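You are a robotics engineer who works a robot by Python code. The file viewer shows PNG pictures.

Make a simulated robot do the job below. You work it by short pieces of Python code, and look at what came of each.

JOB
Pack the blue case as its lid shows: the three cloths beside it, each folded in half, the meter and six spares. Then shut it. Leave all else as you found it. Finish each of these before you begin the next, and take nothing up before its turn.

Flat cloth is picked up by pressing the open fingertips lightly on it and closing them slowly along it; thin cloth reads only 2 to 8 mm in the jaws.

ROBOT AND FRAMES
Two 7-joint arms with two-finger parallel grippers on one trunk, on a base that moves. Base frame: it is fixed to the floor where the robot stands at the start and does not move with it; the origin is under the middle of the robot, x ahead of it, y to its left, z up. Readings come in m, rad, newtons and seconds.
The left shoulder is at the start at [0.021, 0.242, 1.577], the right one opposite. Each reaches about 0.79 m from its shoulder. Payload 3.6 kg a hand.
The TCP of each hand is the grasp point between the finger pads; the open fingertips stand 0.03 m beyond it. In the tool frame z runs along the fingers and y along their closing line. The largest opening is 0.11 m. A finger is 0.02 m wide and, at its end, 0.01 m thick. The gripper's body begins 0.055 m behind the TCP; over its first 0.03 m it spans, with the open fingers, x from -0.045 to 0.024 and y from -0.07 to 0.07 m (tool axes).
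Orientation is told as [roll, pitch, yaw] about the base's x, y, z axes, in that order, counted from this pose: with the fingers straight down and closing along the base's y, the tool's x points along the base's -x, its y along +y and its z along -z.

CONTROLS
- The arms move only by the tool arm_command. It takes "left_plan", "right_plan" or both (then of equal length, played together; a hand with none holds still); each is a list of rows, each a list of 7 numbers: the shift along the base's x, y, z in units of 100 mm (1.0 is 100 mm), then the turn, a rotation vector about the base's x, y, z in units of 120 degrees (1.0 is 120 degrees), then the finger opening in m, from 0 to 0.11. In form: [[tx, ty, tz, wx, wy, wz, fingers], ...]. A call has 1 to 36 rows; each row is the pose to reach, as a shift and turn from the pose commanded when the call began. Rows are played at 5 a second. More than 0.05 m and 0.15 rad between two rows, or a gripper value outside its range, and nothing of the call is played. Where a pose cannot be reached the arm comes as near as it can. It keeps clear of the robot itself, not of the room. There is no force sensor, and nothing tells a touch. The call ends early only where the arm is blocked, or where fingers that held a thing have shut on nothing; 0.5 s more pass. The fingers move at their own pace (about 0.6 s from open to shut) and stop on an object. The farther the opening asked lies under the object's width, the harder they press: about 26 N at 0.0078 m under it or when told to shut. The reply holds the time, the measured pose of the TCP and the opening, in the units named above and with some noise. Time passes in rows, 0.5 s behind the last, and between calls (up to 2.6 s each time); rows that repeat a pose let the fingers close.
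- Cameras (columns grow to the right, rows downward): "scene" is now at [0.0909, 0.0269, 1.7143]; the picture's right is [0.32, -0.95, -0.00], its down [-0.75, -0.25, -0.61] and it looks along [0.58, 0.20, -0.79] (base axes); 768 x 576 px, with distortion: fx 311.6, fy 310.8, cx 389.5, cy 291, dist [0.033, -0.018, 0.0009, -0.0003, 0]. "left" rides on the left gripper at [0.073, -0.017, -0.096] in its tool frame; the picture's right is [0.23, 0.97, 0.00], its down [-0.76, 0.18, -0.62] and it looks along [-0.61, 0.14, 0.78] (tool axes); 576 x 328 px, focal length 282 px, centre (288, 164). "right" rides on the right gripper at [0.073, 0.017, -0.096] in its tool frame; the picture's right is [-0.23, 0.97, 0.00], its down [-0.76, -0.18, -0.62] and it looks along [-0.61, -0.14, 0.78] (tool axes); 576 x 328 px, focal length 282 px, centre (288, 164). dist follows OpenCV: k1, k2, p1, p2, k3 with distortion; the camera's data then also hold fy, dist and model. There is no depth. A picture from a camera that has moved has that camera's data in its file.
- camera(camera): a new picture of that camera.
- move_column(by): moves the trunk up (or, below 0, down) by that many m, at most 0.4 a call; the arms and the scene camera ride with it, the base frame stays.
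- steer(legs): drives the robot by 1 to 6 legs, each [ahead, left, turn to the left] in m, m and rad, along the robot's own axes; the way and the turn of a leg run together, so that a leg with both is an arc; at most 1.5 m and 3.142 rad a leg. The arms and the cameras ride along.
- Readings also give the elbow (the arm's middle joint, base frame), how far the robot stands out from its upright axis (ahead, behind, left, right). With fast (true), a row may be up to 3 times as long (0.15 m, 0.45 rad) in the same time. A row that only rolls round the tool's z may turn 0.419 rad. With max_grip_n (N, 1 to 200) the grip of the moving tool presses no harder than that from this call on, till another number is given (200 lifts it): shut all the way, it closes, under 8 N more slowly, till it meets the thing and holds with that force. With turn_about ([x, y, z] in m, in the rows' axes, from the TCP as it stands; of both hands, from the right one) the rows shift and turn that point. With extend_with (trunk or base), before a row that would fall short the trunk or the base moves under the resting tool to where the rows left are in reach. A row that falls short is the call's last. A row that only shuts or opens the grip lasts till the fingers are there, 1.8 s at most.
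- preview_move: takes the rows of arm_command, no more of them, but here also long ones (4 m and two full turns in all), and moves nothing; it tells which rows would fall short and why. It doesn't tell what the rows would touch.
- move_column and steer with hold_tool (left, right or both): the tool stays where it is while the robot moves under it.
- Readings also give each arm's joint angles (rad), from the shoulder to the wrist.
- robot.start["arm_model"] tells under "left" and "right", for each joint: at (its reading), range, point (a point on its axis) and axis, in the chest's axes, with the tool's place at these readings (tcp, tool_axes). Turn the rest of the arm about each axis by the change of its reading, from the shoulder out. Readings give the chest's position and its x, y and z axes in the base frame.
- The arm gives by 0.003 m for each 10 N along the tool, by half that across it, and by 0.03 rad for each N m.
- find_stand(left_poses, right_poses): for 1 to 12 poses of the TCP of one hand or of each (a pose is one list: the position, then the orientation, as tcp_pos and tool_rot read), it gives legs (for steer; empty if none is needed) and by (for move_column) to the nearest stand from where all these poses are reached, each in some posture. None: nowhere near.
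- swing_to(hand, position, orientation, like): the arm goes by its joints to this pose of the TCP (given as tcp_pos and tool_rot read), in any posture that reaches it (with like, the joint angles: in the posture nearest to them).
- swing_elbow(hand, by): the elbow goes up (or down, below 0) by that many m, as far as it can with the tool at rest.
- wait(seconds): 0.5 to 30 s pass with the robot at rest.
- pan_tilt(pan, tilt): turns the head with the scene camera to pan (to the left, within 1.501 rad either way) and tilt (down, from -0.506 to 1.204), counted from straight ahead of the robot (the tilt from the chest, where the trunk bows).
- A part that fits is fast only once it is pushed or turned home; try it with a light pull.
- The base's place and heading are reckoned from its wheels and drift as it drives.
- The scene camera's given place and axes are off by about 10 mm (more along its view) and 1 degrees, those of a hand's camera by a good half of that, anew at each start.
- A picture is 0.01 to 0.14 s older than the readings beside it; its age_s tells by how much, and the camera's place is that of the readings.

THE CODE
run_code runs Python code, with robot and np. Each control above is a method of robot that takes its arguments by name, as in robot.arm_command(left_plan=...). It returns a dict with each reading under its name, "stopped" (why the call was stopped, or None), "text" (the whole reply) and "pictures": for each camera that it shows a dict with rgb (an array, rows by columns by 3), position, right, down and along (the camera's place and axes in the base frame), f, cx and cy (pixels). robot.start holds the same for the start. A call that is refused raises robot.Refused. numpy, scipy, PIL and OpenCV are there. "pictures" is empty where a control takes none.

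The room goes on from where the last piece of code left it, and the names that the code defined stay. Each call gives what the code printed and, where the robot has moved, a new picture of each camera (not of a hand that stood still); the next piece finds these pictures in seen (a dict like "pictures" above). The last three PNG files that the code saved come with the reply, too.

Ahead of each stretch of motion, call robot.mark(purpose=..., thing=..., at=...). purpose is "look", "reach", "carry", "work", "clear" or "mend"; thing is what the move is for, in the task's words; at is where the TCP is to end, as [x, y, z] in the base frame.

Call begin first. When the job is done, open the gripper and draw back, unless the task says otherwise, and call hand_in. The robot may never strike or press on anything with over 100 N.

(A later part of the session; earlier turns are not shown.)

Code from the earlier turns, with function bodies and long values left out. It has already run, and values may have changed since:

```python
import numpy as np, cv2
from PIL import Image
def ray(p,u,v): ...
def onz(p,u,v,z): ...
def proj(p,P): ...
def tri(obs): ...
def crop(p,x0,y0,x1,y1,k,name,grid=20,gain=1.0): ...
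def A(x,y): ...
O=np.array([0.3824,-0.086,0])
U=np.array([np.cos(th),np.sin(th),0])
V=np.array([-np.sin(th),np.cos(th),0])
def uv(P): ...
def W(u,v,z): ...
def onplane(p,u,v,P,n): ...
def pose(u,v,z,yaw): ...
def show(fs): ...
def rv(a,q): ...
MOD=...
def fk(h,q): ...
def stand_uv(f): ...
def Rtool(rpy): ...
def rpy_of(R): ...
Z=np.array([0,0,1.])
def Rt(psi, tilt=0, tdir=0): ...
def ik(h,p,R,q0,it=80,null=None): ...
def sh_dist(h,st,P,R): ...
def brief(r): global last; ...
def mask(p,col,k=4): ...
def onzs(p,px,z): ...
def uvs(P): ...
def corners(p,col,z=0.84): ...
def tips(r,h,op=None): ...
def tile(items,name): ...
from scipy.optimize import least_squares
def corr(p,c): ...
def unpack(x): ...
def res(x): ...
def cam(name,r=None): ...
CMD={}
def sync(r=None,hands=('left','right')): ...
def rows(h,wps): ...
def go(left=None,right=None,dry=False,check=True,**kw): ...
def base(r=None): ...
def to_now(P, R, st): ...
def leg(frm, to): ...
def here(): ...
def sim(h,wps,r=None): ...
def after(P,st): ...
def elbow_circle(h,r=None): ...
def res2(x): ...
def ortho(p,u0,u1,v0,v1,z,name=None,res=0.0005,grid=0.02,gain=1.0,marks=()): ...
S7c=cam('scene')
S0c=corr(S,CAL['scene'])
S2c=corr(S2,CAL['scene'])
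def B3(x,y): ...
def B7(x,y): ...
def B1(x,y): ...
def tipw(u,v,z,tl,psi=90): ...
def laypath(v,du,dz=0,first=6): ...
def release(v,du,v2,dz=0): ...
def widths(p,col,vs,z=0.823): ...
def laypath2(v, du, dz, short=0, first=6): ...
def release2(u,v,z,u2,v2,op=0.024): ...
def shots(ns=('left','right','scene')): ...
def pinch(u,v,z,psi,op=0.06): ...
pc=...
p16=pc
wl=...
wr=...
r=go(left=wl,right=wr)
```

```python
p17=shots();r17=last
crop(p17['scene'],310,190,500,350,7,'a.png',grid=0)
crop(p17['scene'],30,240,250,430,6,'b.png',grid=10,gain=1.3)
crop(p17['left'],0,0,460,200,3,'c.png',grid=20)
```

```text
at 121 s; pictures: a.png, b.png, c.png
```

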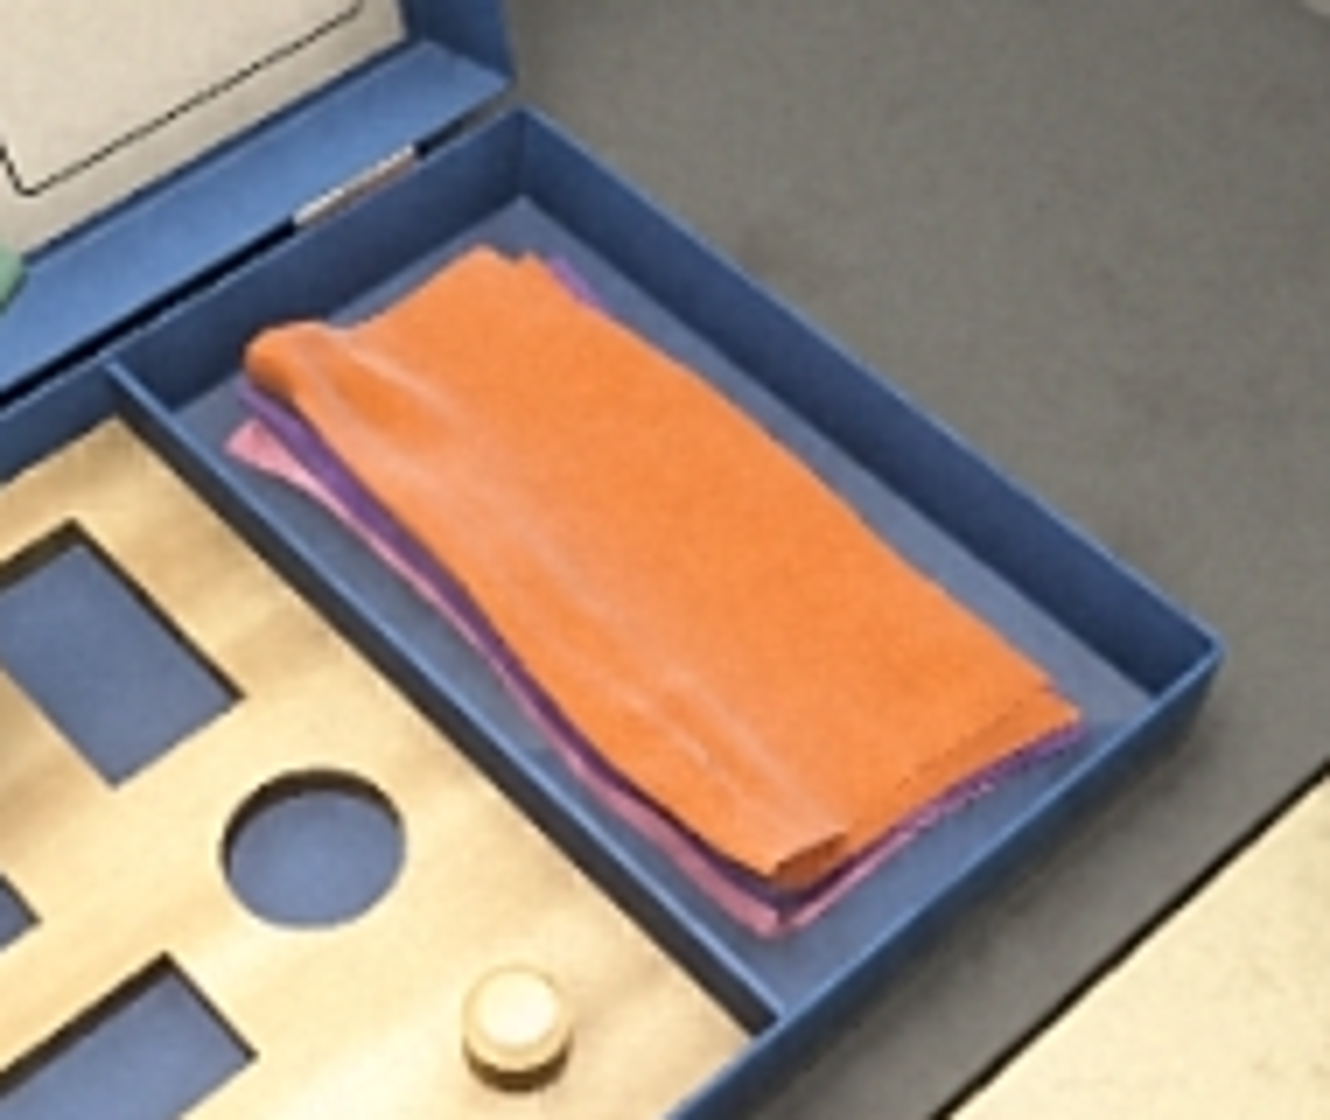

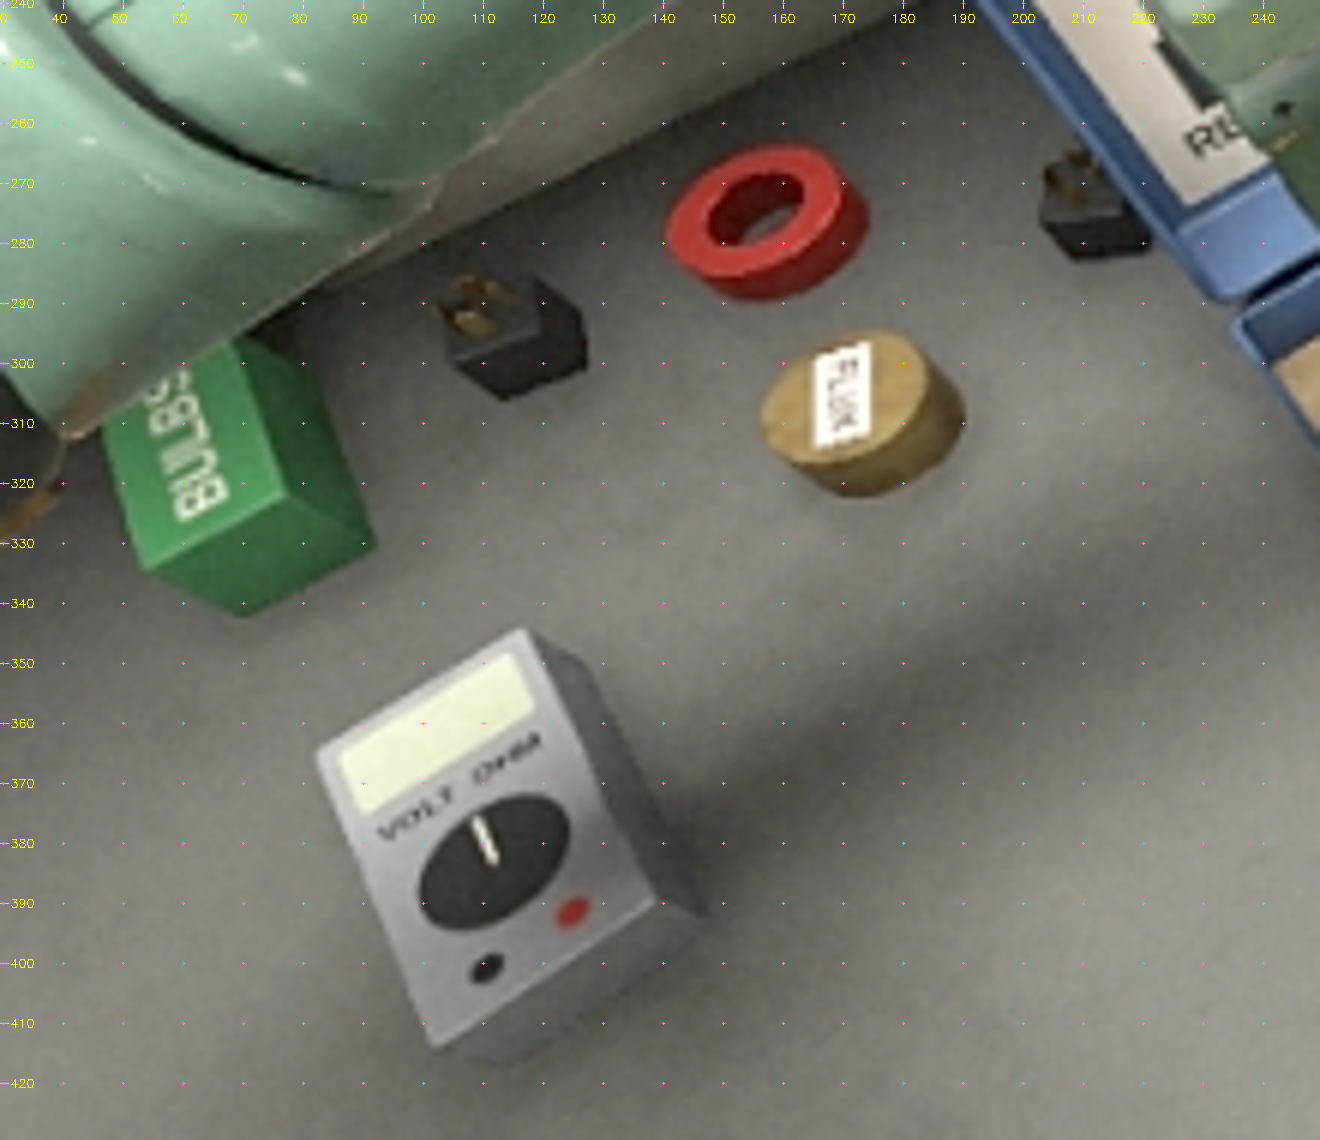

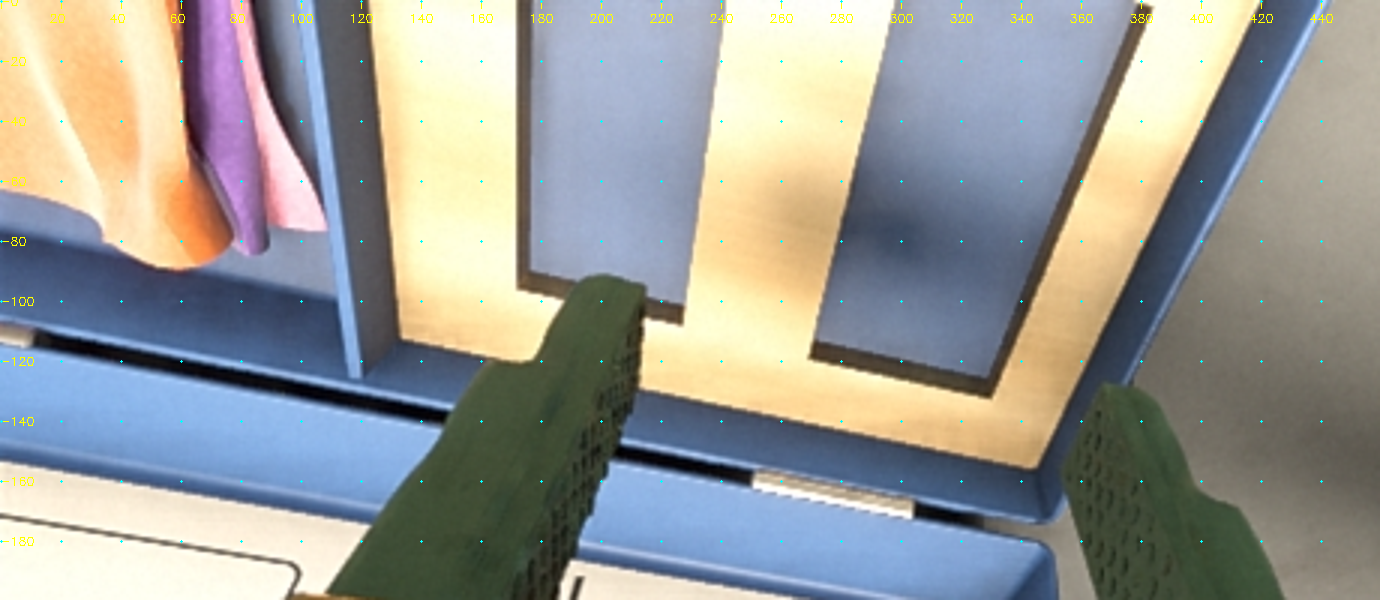

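```python
def sub(p,x,y,w=3):
    g=cv2.cvtColor(p['rgb'],cv2.COLOR_RGB2GRAY).astype(np.float32)
    c=cv2.cornerSubPix(g,np.array([[[x,y]]],np.float32),(w,w),(-1,-1),(3,40,0.01))[0,0];return float(c[0]),float(c[1])
l16,l17,s17=p16['left'],p17['left'],p17['scene']
for n,a,b,c in[('meter BR',(445,133),(269.5,119),(283,285)),('meter BL',(495,148),(330,131.5),(258,301)),('meter FL',(570,39),(383.5,2),(288,340)),('fuse BR',(369,110),(172,96),(319,264)),('fuse BL',(412,122),(227,107),(301,275))]:
    a,b,c=sub(l16,*a),sub(l17,*b),sub(s17,*c,w=2)
    X1,e=tri([(l16,*a),(l17,*b)]);X2,e2=tri([(s17,*c),(l17,*b)]);print(n,np.round([a,b,c],1).tolist(),uv(X1),e,uv(X2),e2)
print('floor',uv(tri([(l16,*sub(l16,449,130,2)),(l17,*sub(l17,272,113,2))])[0]))
Image.fromarray(np.hstack([ortho(p,0.57,0.80,0.02,0.35,0.837,res=0.00045,grid=0.01) for p in(l16,l17,s17)])).save('a.png')
crop(l16,350,0,576,200,5,'b.png')
crop(l17,460,130,576,250,8,'c.png',grid=10)
```

```text
meter BR [[443.9, 133.5], [269.0, 118.9], [284.1, 284.8]] [0.6652 0.3084 0.8351] [0.0007, 0.0007] [0.6643 0.3073 0.8407] [0.0015, 0.0015]
meter BL [[495.3, 148.8], [329.5, 132.6], [258.1, 301.1]] [0.6055 0.3095 0.8345] [0.0009, 0.0009] [0.6057 0.3095 0.8387] [0.0014, 0.0014]
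meter FL [[570.0, 39.0], [383.8, 2.2], [288.5, 340.4]] [0.5895 0.199  0.7929] [0.0004, 0.0004] [0.6041 0.196  0.841 ] [0.0011, 0.0011]
fuse BR [[367.6, 109.2], [171.9, 95.8], [319.8, 263.5]] [0.7525 0.3052 0.8362] [0.0007, 0.0007] [0.747  0.2977 0.8505] [0.0008, 0.0008]
fuse BL [[410.1, 121.8], [227.0, 108.1], [301.3, 275.5]] [0.7044 0.3064 0.8348] [0.0008, 0.0008] [0.7029 0.3044 0.8408] [0.0008, 0.0008]
floor [0.6636 0.302  0.8359]
at 121 s; pictures: a.png, b.png, c.png
```

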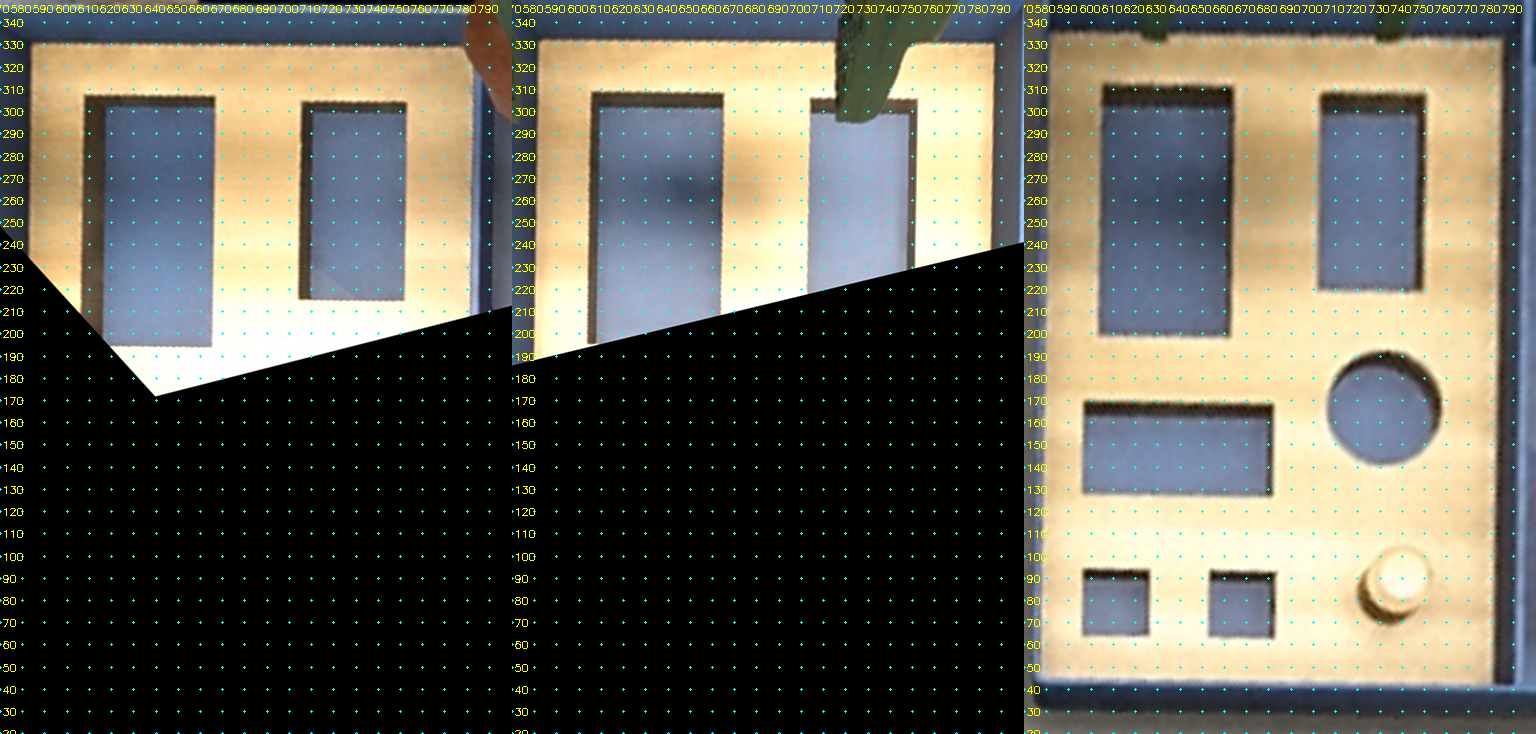

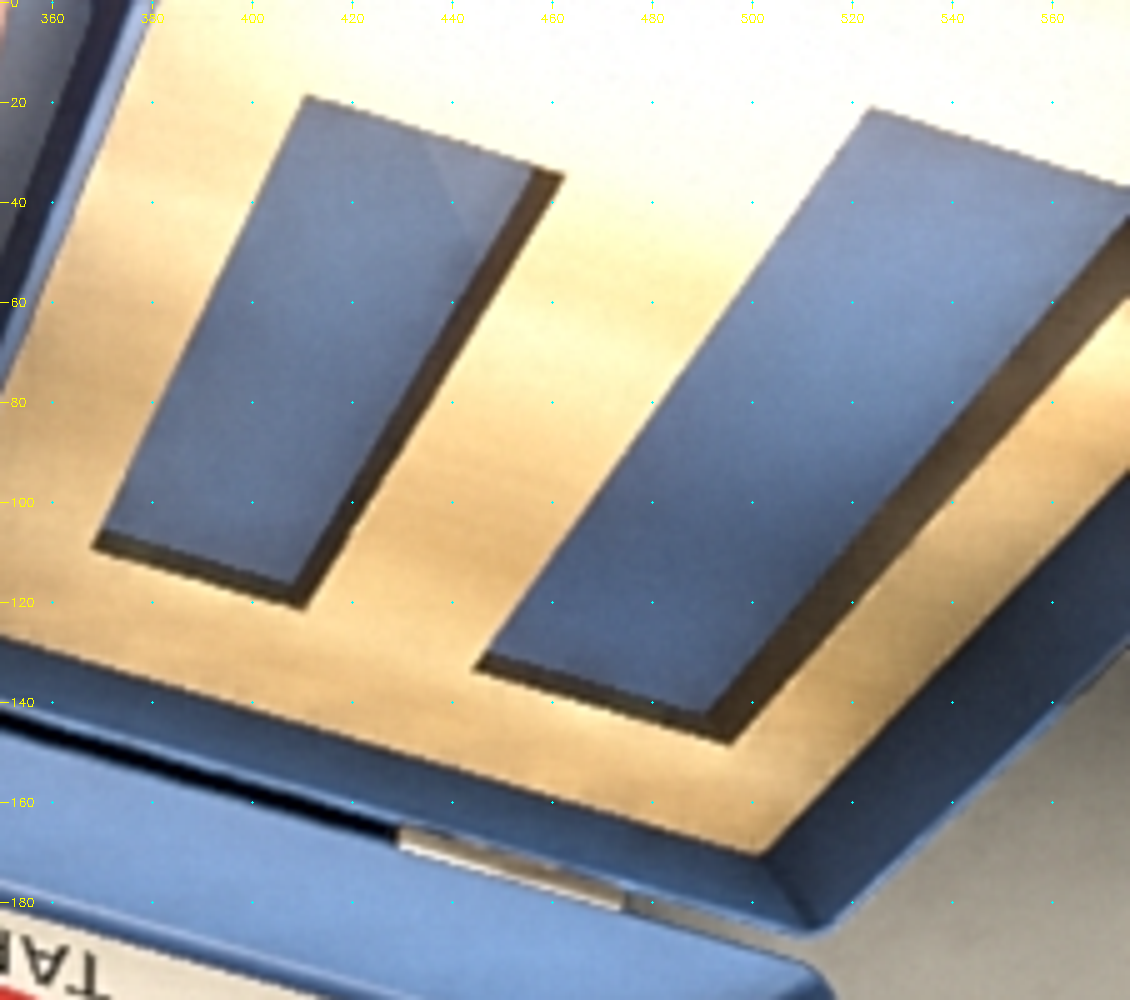

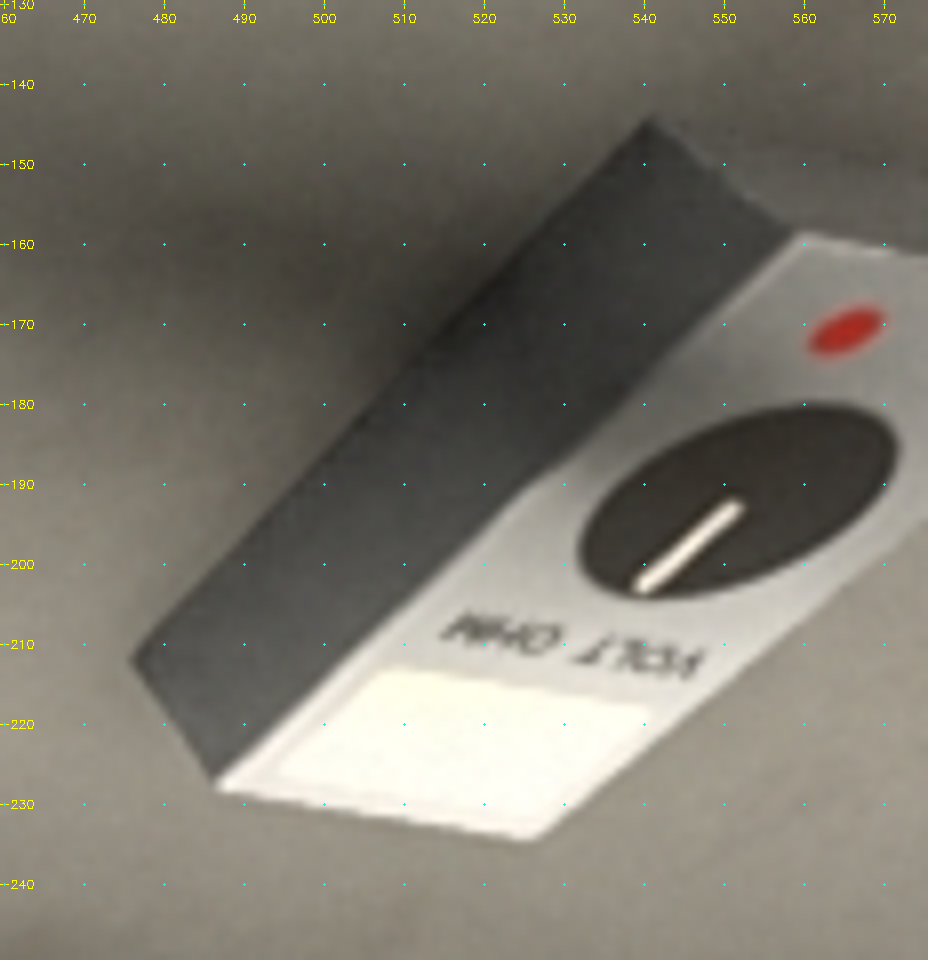

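```python
from scipy.ndimage import map_coordinates, gaussian_filter
def height(p,bot,top,z0=0.821):
    B=onz(p,*bot,z0);o,d=ray(p,*top);t=((B-o)[:2]@d[:2])/(d[:2]@d[:2]);return uv(B),(o+t*d)[2]
print(height(l17,(540.5,144),(559.5,158.5)),height(l17,(475.5,212),(486.3,228.3)))
for a,b in[((559.5,158.5),(138.7,389.5)),((486.3,228.3),(116.7,344)),((526.5,234.5),(81.7,365))]:
    X1,e=tri([(l17,*a),(s17,*b)]);print(uv(X1),e)
def edge_pts(p,P,N,rng):
    # P: 3D samples, N: 3D normals; search rng px either side, return found pixels and strength
    img=gaussian_filter(p['rgb'].astype(float),(0.6,0.6,0));a=proj(p,P);b=proj(p,P+0.001*N);T=np.cross(N,Z);c=proj(p,P+0.001*T)
    t=(c-a)/np.linalg.norm(c-a,axis=1)[:,None];n=np.stack([-t[:,1],t[:,0]],1);n*=np.sign(((b-a)*n).sum(1))[:,None]
    ss=np.arange(-rng-.5,rng+.51,0.25);q=a[:,None,:]+ss[None,:,None]*n[:,None,:]
    prof=np.stack([map_coordinates(img[...,k],[q[...,1],q[...,0]],order=3,mode='nearest') for k in range(3)],-1)
    g=np.linalg.norm(prof[:,4:]-prof[:,:-4],axis=2);i=g.argmax(1);s_=ss[2:-2][i]
    H,Wd=img.shape[:2];ok=(a[:,0]>3)&(a[:,0]<Wd-4)&(a[:,1]>3)&(a[:,1]<H-4)&(i>0)&(i<g.shape[1]-1)&(g.max(1)>4)
    return a+s_[:,None]*n,ok
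def rectc(x):
    c,s_=np.cos(np.radians(x[4])),np.sin(np.radians(x[4]));a=np.array([c,s_]);b=np.array([-s_,c])
    return np.array([x[:2]+i*a*x[2]/2+j*b*x[3]/2 for i,j in[(-1,-1),(1,-1),(1,1),(-1,1)]]),a,b
def fitrect(p,x,z,rng=(4,2),size=None,sides=(0,1,2,3)):
    # x: u,v,size along u,size along v,angle
    x=np.array(x,float);x0=x.copy()
    for rg in rng:
        C,a,b=rectc(x);D=[]
        for k,nn in zip(range(4),(-b,a,b,-a)):
            if k not in sides: continue
            q=C[k]+np.linspace(.1,.9,25)[:,None]*(C[(k+1)%4]-C[k]);P=np.array([W(*t,z) for t in q]);N=np.tile(nn[0]*U+nn[1]*V,(25,1))
            px,ok=edge_pts(p,P,N,rg)
            if ok.any(): D.append((k,uvs(onzs(p,px[ok],z))[:,:2]))
        def f(x):
            C,a,b=rectc(x);r=[((Q-C[k])@(-b,a,b,-a)[k])/0.0003 for k,Q in D]
            return np.concatenate(r+[(x[2:4]-(size if size is not None else x0[2:4]))/(0.00005 if size is not None else 0.003),(x[:2]-x0[:2])/0.02])
        so=least_squares(f,x,loss='cauchy',x_scale=[.001]*4+[1]);x=so.x
    return x,[(k,int((np.abs((Q-rectc(x)[0][k])@(-rectc(x)[2],rectc(x)[1],rectc(x)[2],-rectc(x)[1])[k])<0.0006).sum())) for k,Q in D]
def fitcirc(p,x,z,rng=(4,2),rad=None,arc=(0,360)):
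    x=np.array(x,float)
    for rg in rng:
        t=np.radians(np.linspace(*arc,60));N=np.cos(t)[:,None]*U+np.sin(t)[:,None]*V;P=W(x[0],x[1],z)+x[2]*N
        px,ok=edge_pts(p,P,N,rg);Q=uvs(onzs(p,px[ok],z))[:,:2]
        f=lambda x:np.r_[(np.linalg.norm(Q-x[:2],axis=1)-x[2])/0.0003,0 if rad is None else (x[2]-rad)/0.00005]
        x=least_squares(f,x,loss='cauchy',x_scale=[.001]*3).x
    return x,int((np.abs(f(x))<2).sum())
for n,p,dv in(('l16',l16,-0.001),('l17',l17,0),('s17',s17,0.003)):
    print(n,fitrect(p,[0.635,0.2525+dv,0.0595,0.113,-0.7],0.836),fitrect(p,[0.728,0.2615+dv,0.047,0.089,-0.7],0.836))
```

```text
(array([0.3806, 0.2793, 0.821 ]), np.float64(0.8467716467294992)) (array([0.3791, 0.3884, 0.821 ]), np.float64(0.8470162642089197))
[0.3776 0.2812 0.8467] [0.0025, 0.0025]
[0.3761 0.3922 0.8459] [0.0018, 0.0018]
[0.3199 0.3906 0.8466] [0.0021, 0.0021]
l16 (array([ 0.6357,  0.251 ,  0.0595,  0.1134, -0.7885]), [(0, 19), (1, 25), (2, 25), (3, 23)]) (array([ 0.7282,  0.26  ,  0.0479,  0.0899, -0.7375]), [(0, 25), (1, 25), (2, 25), (3, 25)])
l17 (array([ 0.6343,  0.2528,  0.0603,  0.113 , -0.9067]), [(1, 24), (2, 25), (3, 25)]) (array([ 0.7276,  0.262 ,  0.0487,  0.089 , -0.9165]), [(1, 22), (2, 12), (3, 25)])
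s17 (array([ 0.634 ,  0.2559,  0.0602,  0.1134, -0.9627]), [(0, 25), (1, 25), (2, 24), (3, 25)]) (array([ 0.7266,  0.2643,  0.0481,  0.0896, -0.9972]), [(0, 25), (1, 25), (2, 25), (3, 25)])
at 121 s; pictures: none, as the robot has not moved
```

```python
wl=[(6,W(0.48,0.275,0.965),Rt(91),0.075),(6,W(0.351,0.330,0.915),Rt(91),0.075)]
for e,q,er in sim('left',wl)[::3]: print(e,np.round(q,2),round(er,4))
robot.mark(purpose="reach",thing="meter",at=list(W(0.351,0.334,0.8645)))
r=go(left=wl)
if r:
    l18=cam('left',r)
    ortho(l18,0.29,0.42,0.26,0.42,0.8465,'a.png',res=0.0002,grid=0.01)
    print(fitrect(l18,[0.351,0.334,0.055,0.108,1],0.8465,rng=(8,3),sides=(0,1,3)))
```

```text
[0.3615 0.2915 1.103 ] [ 0.81  0.81 -0.83  2.01  1.94 -2.31  2.66] 0.0
[0.2557 0.2863 1.1357] [ 0.5   1.13 -0.61  2.23  1.87 -2.09  2.47] 0.0001
[0.1902 0.2813 1.2691] [-0.01  1.63 -0.39  2.3   1.67 -1.39  2.08] 0.0
[0.197  0.2741 1.3406] [-0.    1.89 -0.74  2.18  1.56 -0.83  1.72] 0.0
t 123.5 stopped None {"left joints allow a turn about the tool's z of": [4.538, -1.396]}
l uvz [0.3498 0.3302 0.9155] rot [-0.003, 0.002, 1.166] op 0.0736 elb [0.1886 0.2686 1.339 ] q [0.08, 1.887, -0.89, 2.112, 1.574, -0.749, 1.585]
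r uvz [ 0.9202 -0.1007  0.9753] rot [0.002, -0.003, 0.71] op 0.0605 elb [ 0.9455 -0.3856  1.1137] q [0.929, 0.764, -1.005, 2.033, 1.923, -2.248, 1.424]
base [ 0.4813 -0.1947] 39.1 out [0.46, 0.31, 0.61, 0.52] chest [ 0.5038 -0.1776  1.2648] [0.0838, 0.0224, 0.9962]
 err left [-1.2  0.2  0.5] mm 0.004
Traceback (most recent call last):
  File "code50", line 7, in <module>
    l18=cam('left',r)
  File "code16", line 5, in cam
    p=(r['pictures'] if r else seen)[name]; return corr(p,CAL[name])
      ~~~~~~~~~~~~~~~~~~~~~~~~~~~~~~^^^^^^
KeyError: 'left'
at 123 s; pictures: scene, left
```

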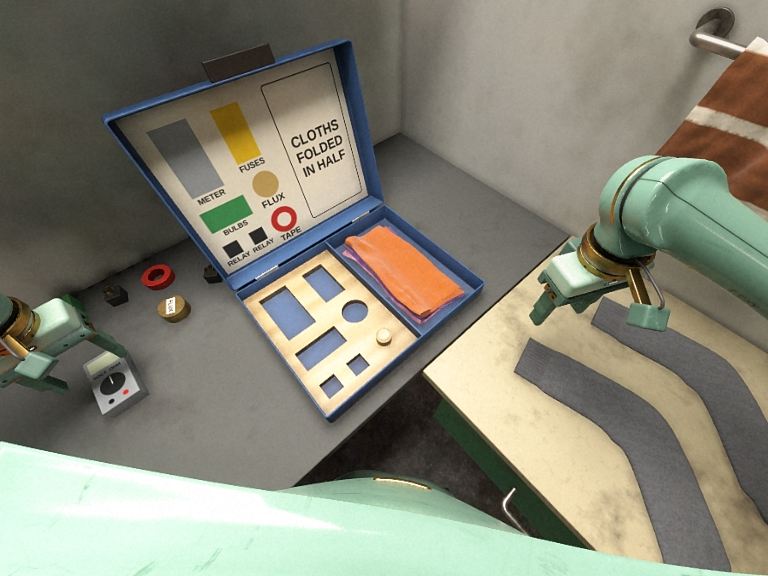

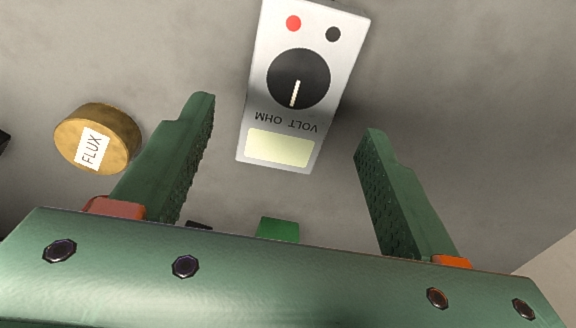

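```python
l18,s18=cam('left'),cam('scene')
ortho(l18,0.29,0.42,0.26,0.42,0.8465,'a.png',res=0.0002,grid=0.01)
print(fitrect(l18,[0.351,0.334,0.055,0.108,1],0.8465,rng=(8,3)))
print('tri',uv(tri([(l18,235.5,159.5),(l17,486.3,228.3)])[0]),uv(tri([(l18,312,175),(l17,526.5,234.5)])[0]))
a=onplane(S0c,256,150,W(0,0.597,0),V);print('sill at wall',uv(a))
for p,pt in [(S0c,(324,193)),(S0c,(592,40)),(S2c,(258,164))]: print('sill',uv(onz(p,*pt,a[2])))
print(height(S0c,(324,193),(325,201),a[2]))
crop(S0c,240,120,360,220,8,'b.png',grid=10)
```

```text
(array([0.3473, 0.3338, 0.0566, 0.1097, 0.4623]), [(0, 13), (1, 25), (2, 25), (3, 24)])
tri [0.3748 0.3914 0.8435] [0.3154 0.3917 0.8423]
sill at wall [-0.0357  0.597   1.3729]
sill [-0.0375  0.386   1.3729]
sill [1.1521 0.3935 1.3729]
sill [-0.037   0.3876  1.3729]
(array([-0.0375,  0.386 ,  1.3729]), np.float64(1.3569456592615114))
at 123 s; pictures: a.png, b.png
```

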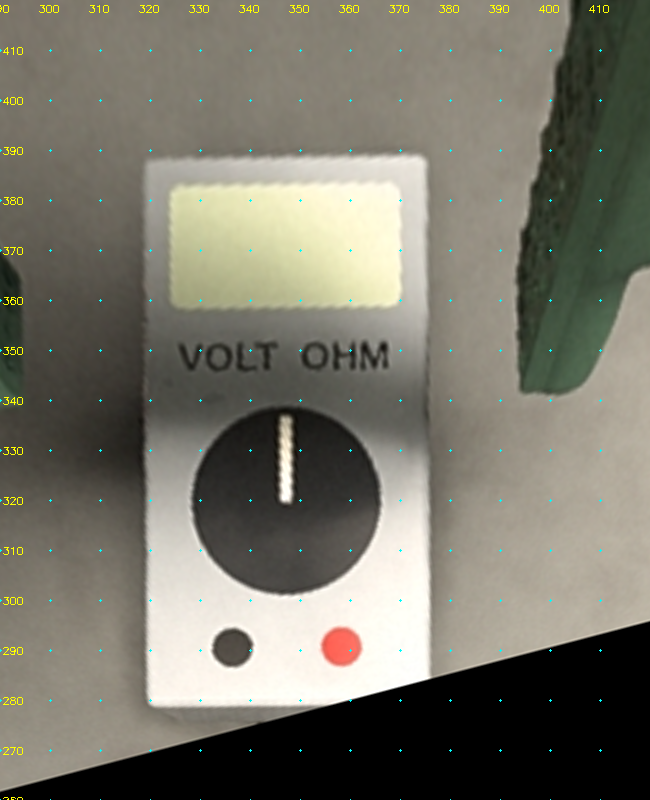

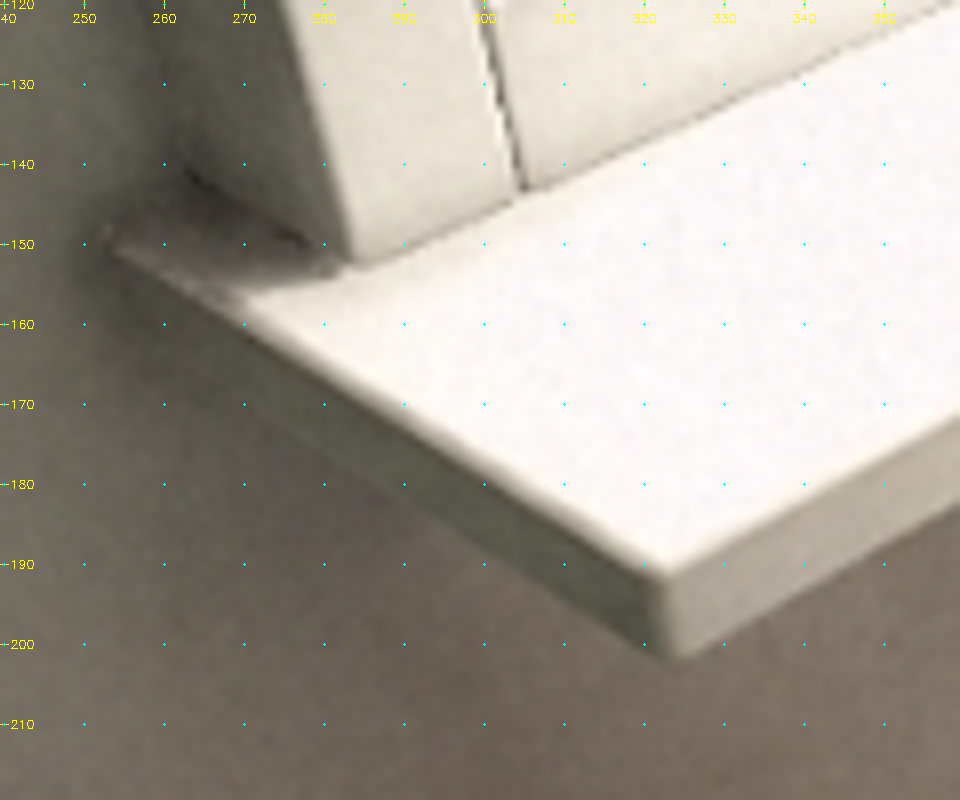

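```python
ZI=0.836
PK={}
for n,x in dict(meter=[0.634,0.256,0.06,0.1134,-1],fuses=[0.7266,0.2643,0.048,0.0896,-1],bulbs=[0.6385,0.148,0.086,0.041,-1],relayA=[0.611,0.079,0.03,0.03,-1],relayB=[0.668,0.078,0.03,0.03,-1]).items():
    PK[n],k=fitrect(s18,x,ZI,rng=(2,1.5));print(n,PK[n],k)
PK['flux'],k=fitcirc(s18,[0.7315,0.1665,0.0255],ZI,rng=(2,1.5));print(PK['flux'],k)
crop(s18,90,20,400,310,4,'a.png',grid=10)
crop(s18,225,190,500,430,5,'b.png',grid=10)
```

```text
meter [ 0.6341  0.256   0.0601  0.1134 -0.9365] [(0, 25), (1, 25), (2, 25), (3, 25)]
fuses [ 0.7266  0.2644  0.048   0.0895 -0.9855] [(0, 25), (1, 25), (2, 24), (3, 25)]
bulbs [ 0.6394  0.1485  0.0861  0.0421 -0.9395] [(0, 25), (1, 25), (2, 25), (3, 25)]
relayA [ 0.6114  0.0794  0.0306  0.0301 -1.0035] [(0, 25), (1, 25), (2, 25), (3, 25)]
relayB [ 0.6683  0.0785  0.0303  0.03   -0.9929] [(0, 25), (1, 25), (2, 25), (3, 25)]
[0.7323 0.1669 0.0258] 61
at 123 s; pictures: a.png, b.png
```

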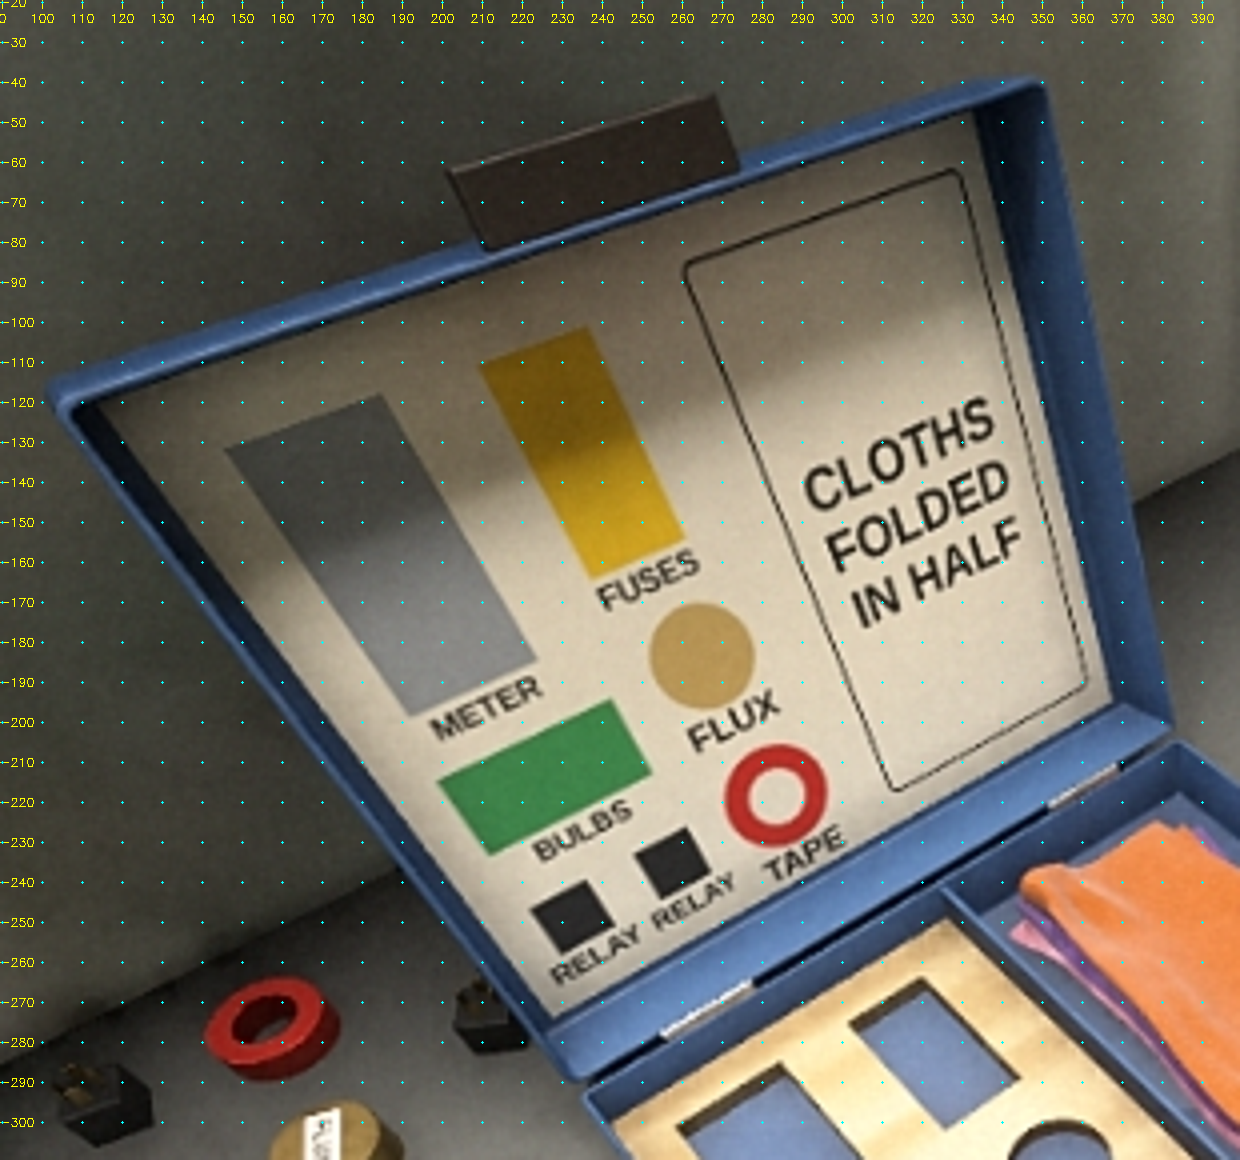

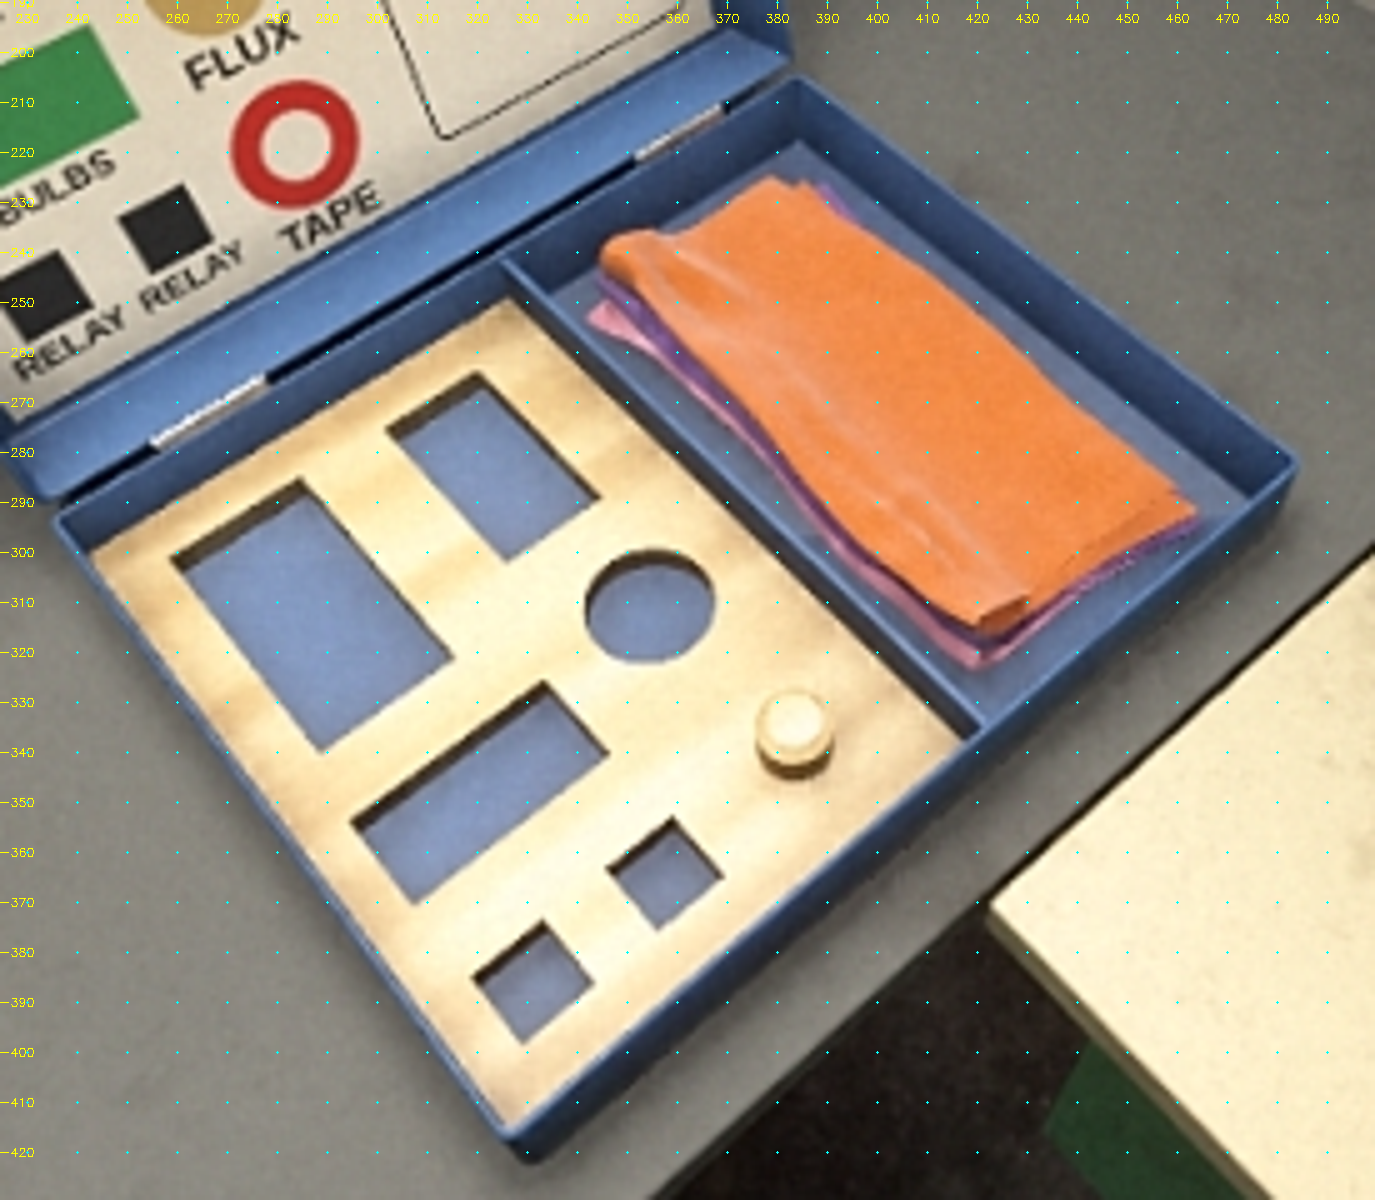

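```python
ca=np.radians(-0.95);CU=np.cos(ca)*U+np.sin(ca)*V;CV=-np.sin(ca)*U+np.cos(ca)*V
def lidpt(x,a,l,d):
    # x: u,v,z of hinge's left end, width, length, angle ; a along hinge, l from hinge, d toward the lid's back
    an=np.radians(x[5]);e=-np.cos(an)*CV+np.sin(an)*Z;n=np.sin(an)*CV+np.cos(an)*Z
    return W(*x[:3])+a*CU+l*e+d*n
def fl(x):
    r=[]
    for P,px in[(lidpt(x,0,x[4],0),(102.5,120.5)),(lidpt(x,x[3],x[4],0),(350.5,40)),(lidpt(x,0,0.003,0),(233,290)),(lidpt(x,x[3],0.003,0),(383,202)),
        (W(*x[:3])-0.003*CV,(234.5,293)),(W(*x[:3])-0.003*CV+x[3]*CU,(383.5,204.3)),(W(*x[:3])-x[4]*CV,(327,417)),(W(*x[:3])-x[4]*CV+x[3]*CU,(484.5,282.5)),
        (W(x[0],x[1],0.821)-x[4]*CV,(330,422.5)),
        (lidpt(x,x[3]/2-x[6],x[4]+x[7],x[8]),(200.8,62.5)),(lidpt(x,x[3]/2+x[6],x[4]+x[7],x[8]),(268,42.5)),(lidpt(x,x[3]/2-x[6],x[4],x[8]),(210.5,82.5)),(lidpt(x,x[3]/2+x[6],x[4],x[8]),(274.5,62))]:
        r+=list(proj(s18,P)[0]-px)
    return np.r_[r,(x[2]-0.862)/0.003]
so=least_squares(fl,[0.58,0.342,0.862,0.382,0.303,103,0.05,0.03,0.005]);LID=so.x;print(LID,np.round(so.fun,1))
print(uv(lidpt(LID,0,LID[4],0)),uv(lidpt(LID,0,LID[4],0.05)))
# lid depth from earlier views (shifted by the drift of the base)
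for p,px in[(S7c,B7(130,148)),(S7c,B7(255,150)),(S7c,B7(75,912)),(S7c,B7(167,928))]: print(uv(onplane(p,*px,W(0.581,0,0),U)))
```

```text
[  0.581    0.3449   0.8613   0.3789   0.3085 103.1454   0.0501   0.0241   0.0061] [ 0.5 -0.1  0.1 -1.9  0.1  0.2 -0.7 -0.1  0.1 -0.8 -0.1 -0.7 -0.6  0.4  0.3 -0.1  0.6  0.1 -0.3  0.3 -0.4  0.   0.3  1.1  0.1  0.6 -0.2]
[0.5821 0.4151 1.1617] [0.5829 0.4638 1.1504]
[0.581  0.4708 1.1476]
[0.581  0.4236 1.1568]
[0.581  0.3978 0.8539]
[0.581  0.3505 0.8691]
at 123 s; pictures: none, as the robot has not moved
```

```python
def boxd(P,o,ax,lo,hi):
    q=(P-o)@np.array(ax).T;d=np.maximum(np.array(lo)-q,q-np.array(hi));return np.linalg.norm(np.maximum(d,0),axis=1)+np.minimum(d.max(1),0)
def handpts(h,op):
    pts=[]
    def box(x0,x1,y0,y1,z0,z1,n=4):
        return [(x,y,z) for x in np.linspace(x0,x1,n) for y in np.linspace(y0,y1,n+1) for z in np.linspace(z0,z1,3)]
    sy=-0.017 if h=='left' else 0.017
    body=box(-0.026,0.024,-0.07,0.07,-0.105,-0.055)+box(-0.045,0,-0.045,0.045,-0.105,-0.055)
    camb=box(0.058,0.098,sy-0.018,sy+0.018,-0.125,-0.085,3)
    fing=[]
    for sg in(-1,1): fing+=box(-.01,.01,sg*op/2,sg*(op/2+.01),0.01,0.03,2)+box(-.012,.012,sg*op/2,sg*(op/2+.017),-0.055,0.01,2)
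    return np.array(body),np.array(camb),np.array(fing)
LIDANG=LID[5]
def obstacles(P):
    an=np.radians(LIDANG);e=-np.cos(an)*CV+np.sin(an)*Z;n=np.sin(an)*CV+np.cos(an)*Z;o=W(*LID[:3]);ax=[CU,e,n];w,l=LID[3:5]
    lid=np.min([boxd(P,o,ax,[0,0,.045],[w,l,.05]),boxd(P,o,ax,[0,0,0],[.004,l,.05]),boxd(P,o,ax,[w-.004,0,0],[w,l,.05]),boxd(P,o,ax,[0,l-.004,0],[w,l,.05]),boxd(P,o,ax,[0,0,0],[w,.004,.05]),boxd(P,o,ax,[w/2-.05,l,.003],[w/2+.05,l+.025,.011])],0)
    ax=[CU,CV,Z];case=np.min([boxd(P,o,ax,[0,-l,-.04],[.004,0,0]),boxd(P,o,ax,[0,-l,-.04],[w,-l+.004,0]),boxd(P,o,ax,[0,-.008,-.04],[w,0,0]),boxd(P,o,ax,[.204,-l,-.04],[.208,0,0]),boxd(P,o,ax,[w-.004,-l,-.04],[w,0,0])],0)
    Q=uvs(P)
    return dict(sill=boxd(P,O,[U,V,Z],[-0.04,0.378,1.348],[1.16,0.7,1.38]),wall=0.588-Q[:,1],lid=lid,case=case,table=Q[:,2]-0.82)
def clear1(h,q,op,r=None):
    r=r or last;c=np.array(r['chest position']);Rc=np.array(r['chest axes']).T
    t,R,pts,axs=fk(h,q);t=c+Rc@t;R=Rc@R;pts=c+pts@Rc.T;b,cb,fg=handpts(h,op);ss=np.linspace(0,1,9)[:,None]
    parts=dict(upper=(pts[1]+ss*(pts[3]-pts[1]),0.065),elbow=(pts[3:4],0.075),fore=(pts[4]+ss*(pts[5]-pts[4]),0.05),wrist=(np.vstack([pts[5],pts[5]+0.02*axs[5]*np.sign(axs[5]@(pts[5]-t)),]),0.052),
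      flange=(t-np.linspace(0.125,0.16,3)[:,None]*R[:,2],0.045),body=(t+b@R.T,0),cam=(t+cb@R.T,0),fing=(t+fg@R.T,0))
    out={}
    for n,(P,rad) in parts.items():
        for k,d in obstacles(P).items():
            d=float(d.min()-rad)
            if k not in out or d<out[k][0]: out[k]=(round(d,3),n)
    return out
def check(h,wps,show=True,r=None):
    S_=sim(h,wps,r);y,_=rows(h,wps);worst={}
    for i,((e,q,er),w) in enumerate(zip(S_,y)):
        for k,(d,n) in clear1(h,q,w[6],r).items():
            if k not in worst or d<worst[k][0]: worst[k]=(d,n,i+1)
    Q=np.array([q for e,q,er in S_]);marg=np.minimum(Q-MOD[h]['rg'][:,0],MOD[h]['rg'][:,1]-Q).min(0)
    if show: print(h,worst,'\n  ikerr',round(max(er for e,q,er in S_),4),'margins',np.round(marg,2),'end elbow',S_[-1][0],np.round(S_[-1][1],2))
    return worst
wl=[(3,W(0.3473,0.3338,0.885),Rt(90.5),0.074),(3,W(0.3473,0.3338,0.8645),None,0.072),(1,None,None,0.072),(1,None,None,0.0),(1,None,None,0.0)]
w=check('left',wl)
if w['sill'][0]>0.01: r=go(left=wl,max_grip_n=15)
```

```text
left {'sill': (0.034, 'elbow', 1), 'wall': (0.202, 'wrist', 3), 'lid': (0.162, 'body', 1), 'case': (0.173, 'body', 6), 'table': (0.015, 'fing', 6)} 
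  ikerr 0.0002 margins [1.19 0.71 1.68 0.42 1.31 2.09 1.4 ] end elbow [0.1836 0.2758 1.2862] [ 0.04  1.72 -0.89  1.99  1.46 -0.78  1.6 ]
t 130.2 stopped None {"left joints allow a turn about the tool's z of": [4.538, -1.396]}
l uvz [0.3427 0.3334 0.8744] rot [0.033, -0.001, 1.148] op 0.0378 elb [0.1844 0.2754 1.2939] q [0.04, 1.744, -0.874, 2.009, 1.485, -0.819, 1.611]
r uvz [ 0.9194 -0.102   0.9759] rot [0.002, -0.007, 0.71] op 0.0605 elb [ 0.9455 -0.3856  1.1137] q [0.929, 0.764, -1.005, 2.033, 1.923, -2.248, 1.426]
base [ 0.4812 -0.1948] 39.1 out [0.46, 0.31, 0.61, 0.52] chest [ 0.5033 -0.1798  1.265 ] [0.0825, 0.0208, 0.9964]
 err left [-4.6 -0.4  9.9] mm 0.034
at 130 s; pictures: scene, left
```

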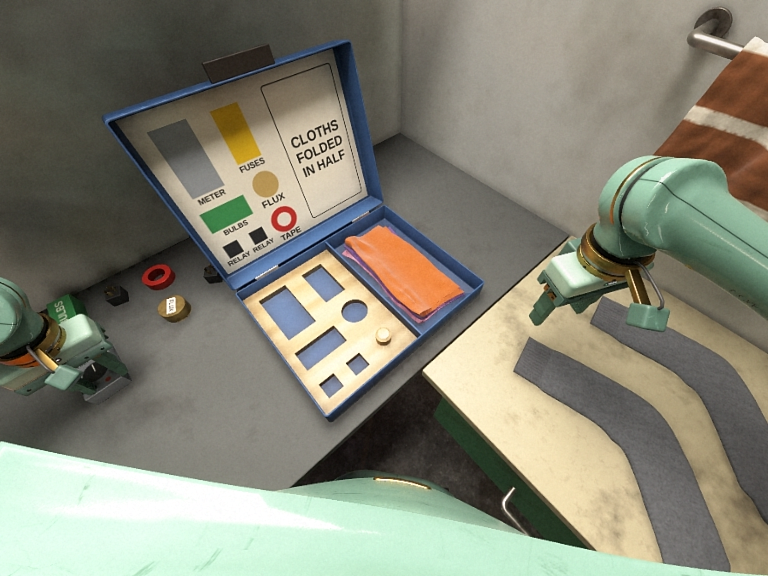

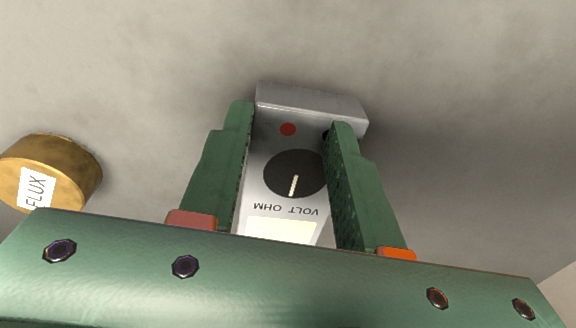

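```python
l19,s19=cam('left'),cam('scene')
print(r['text'])
print(np.round(rows.__defaults__ or 0,3))
crop(l19,150,40,450,270,4,'a.png',grid=20,gain=1.3)
crop(s19,0,270,200,430,6,'b.png',grid=10,gain=1.4)
Image.fromarray(np.hstack([ortho(l19,0.27,0.43,0.26,0.48,z,res=0.0003,grid=0.01) for z in(0.8465,0.821)])).save('c.png')
sv=CMD['left'];CMD['left']=[W(0.351,0.330,0.915),Rt(91),0.075];print(np.round(rows('left',wl)[0],4));CMD['left']=sv
```

```text
clock: 130.2
left_tcp_pos: [0.8321, 0.0765, 0.8744]
left_tool_rot: [0.033, -0.001, 1.148]
left_opening: 0.0378
left_joint angles: [0.04, 1.744, -0.874, 2.009, 1.485, -0.819, 1.611]
left_elbow: [0.6639, 0.0889, 1.2939]
right_tcp_pos: [1.178, -0.558, 0.9759]
right_tool_rot: [0.002, -0.007, 0.71]
right_opening: 0.0605
right_joint angles: [0.929, 0.764, -1.005, 2.033, 1.923, -2.248, 1.426]
right_elbow: [1.0849, -0.8271, 1.1137]
left joints allow a turn about the tool's z of: [4.538, -1.396]
trunk travel left (down, up): [-0.378, 0.385]
robot x, y, heading: [0.7405, -0.4618, 0.258]
stands out: [0.46, 0.31, 0.61, 0.52]
chest position: [0.7668, -0.4573, 1.265]
chest axes: [[0.9628, 0.2564, -0.0851], [-0.2573, 0.9663, 0.0012], [0.0825, 0.0208, 0.9964]]
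head pan, tilt: [0.15, 0.998]
0
[[-0.0057  0.0159 -0.0775  0.      0.     -0.0013  0.0748]
 [-0.0139  0.0384 -0.195   0.      0.     -0.0032  0.0744]
 [-0.018   0.0499 -0.3     0.      0.     -0.0042  0.074 ]
 [-0.018   0.0499 -0.3892  0.      0.     -0.0042  0.0733]
 [-0.018   0.0499 -0.4699  0.      0.     -0.0042  0.0724]
 [-0.018   0.0499 -0.505   0.      0.     -0.0042  0.072 ]
 [-0.018   0.0499 -0.505   0.      0.     -0.0042  0.072 ]
 [-0.018   0.0499 -0.505   0.      0.     -0.0042  0.    ]
 [-0.018   0.0499 -0.505   0.      0.     -0.0042  0.    ]]
at 130 s; pictures: a.png, b.png, c.png
```

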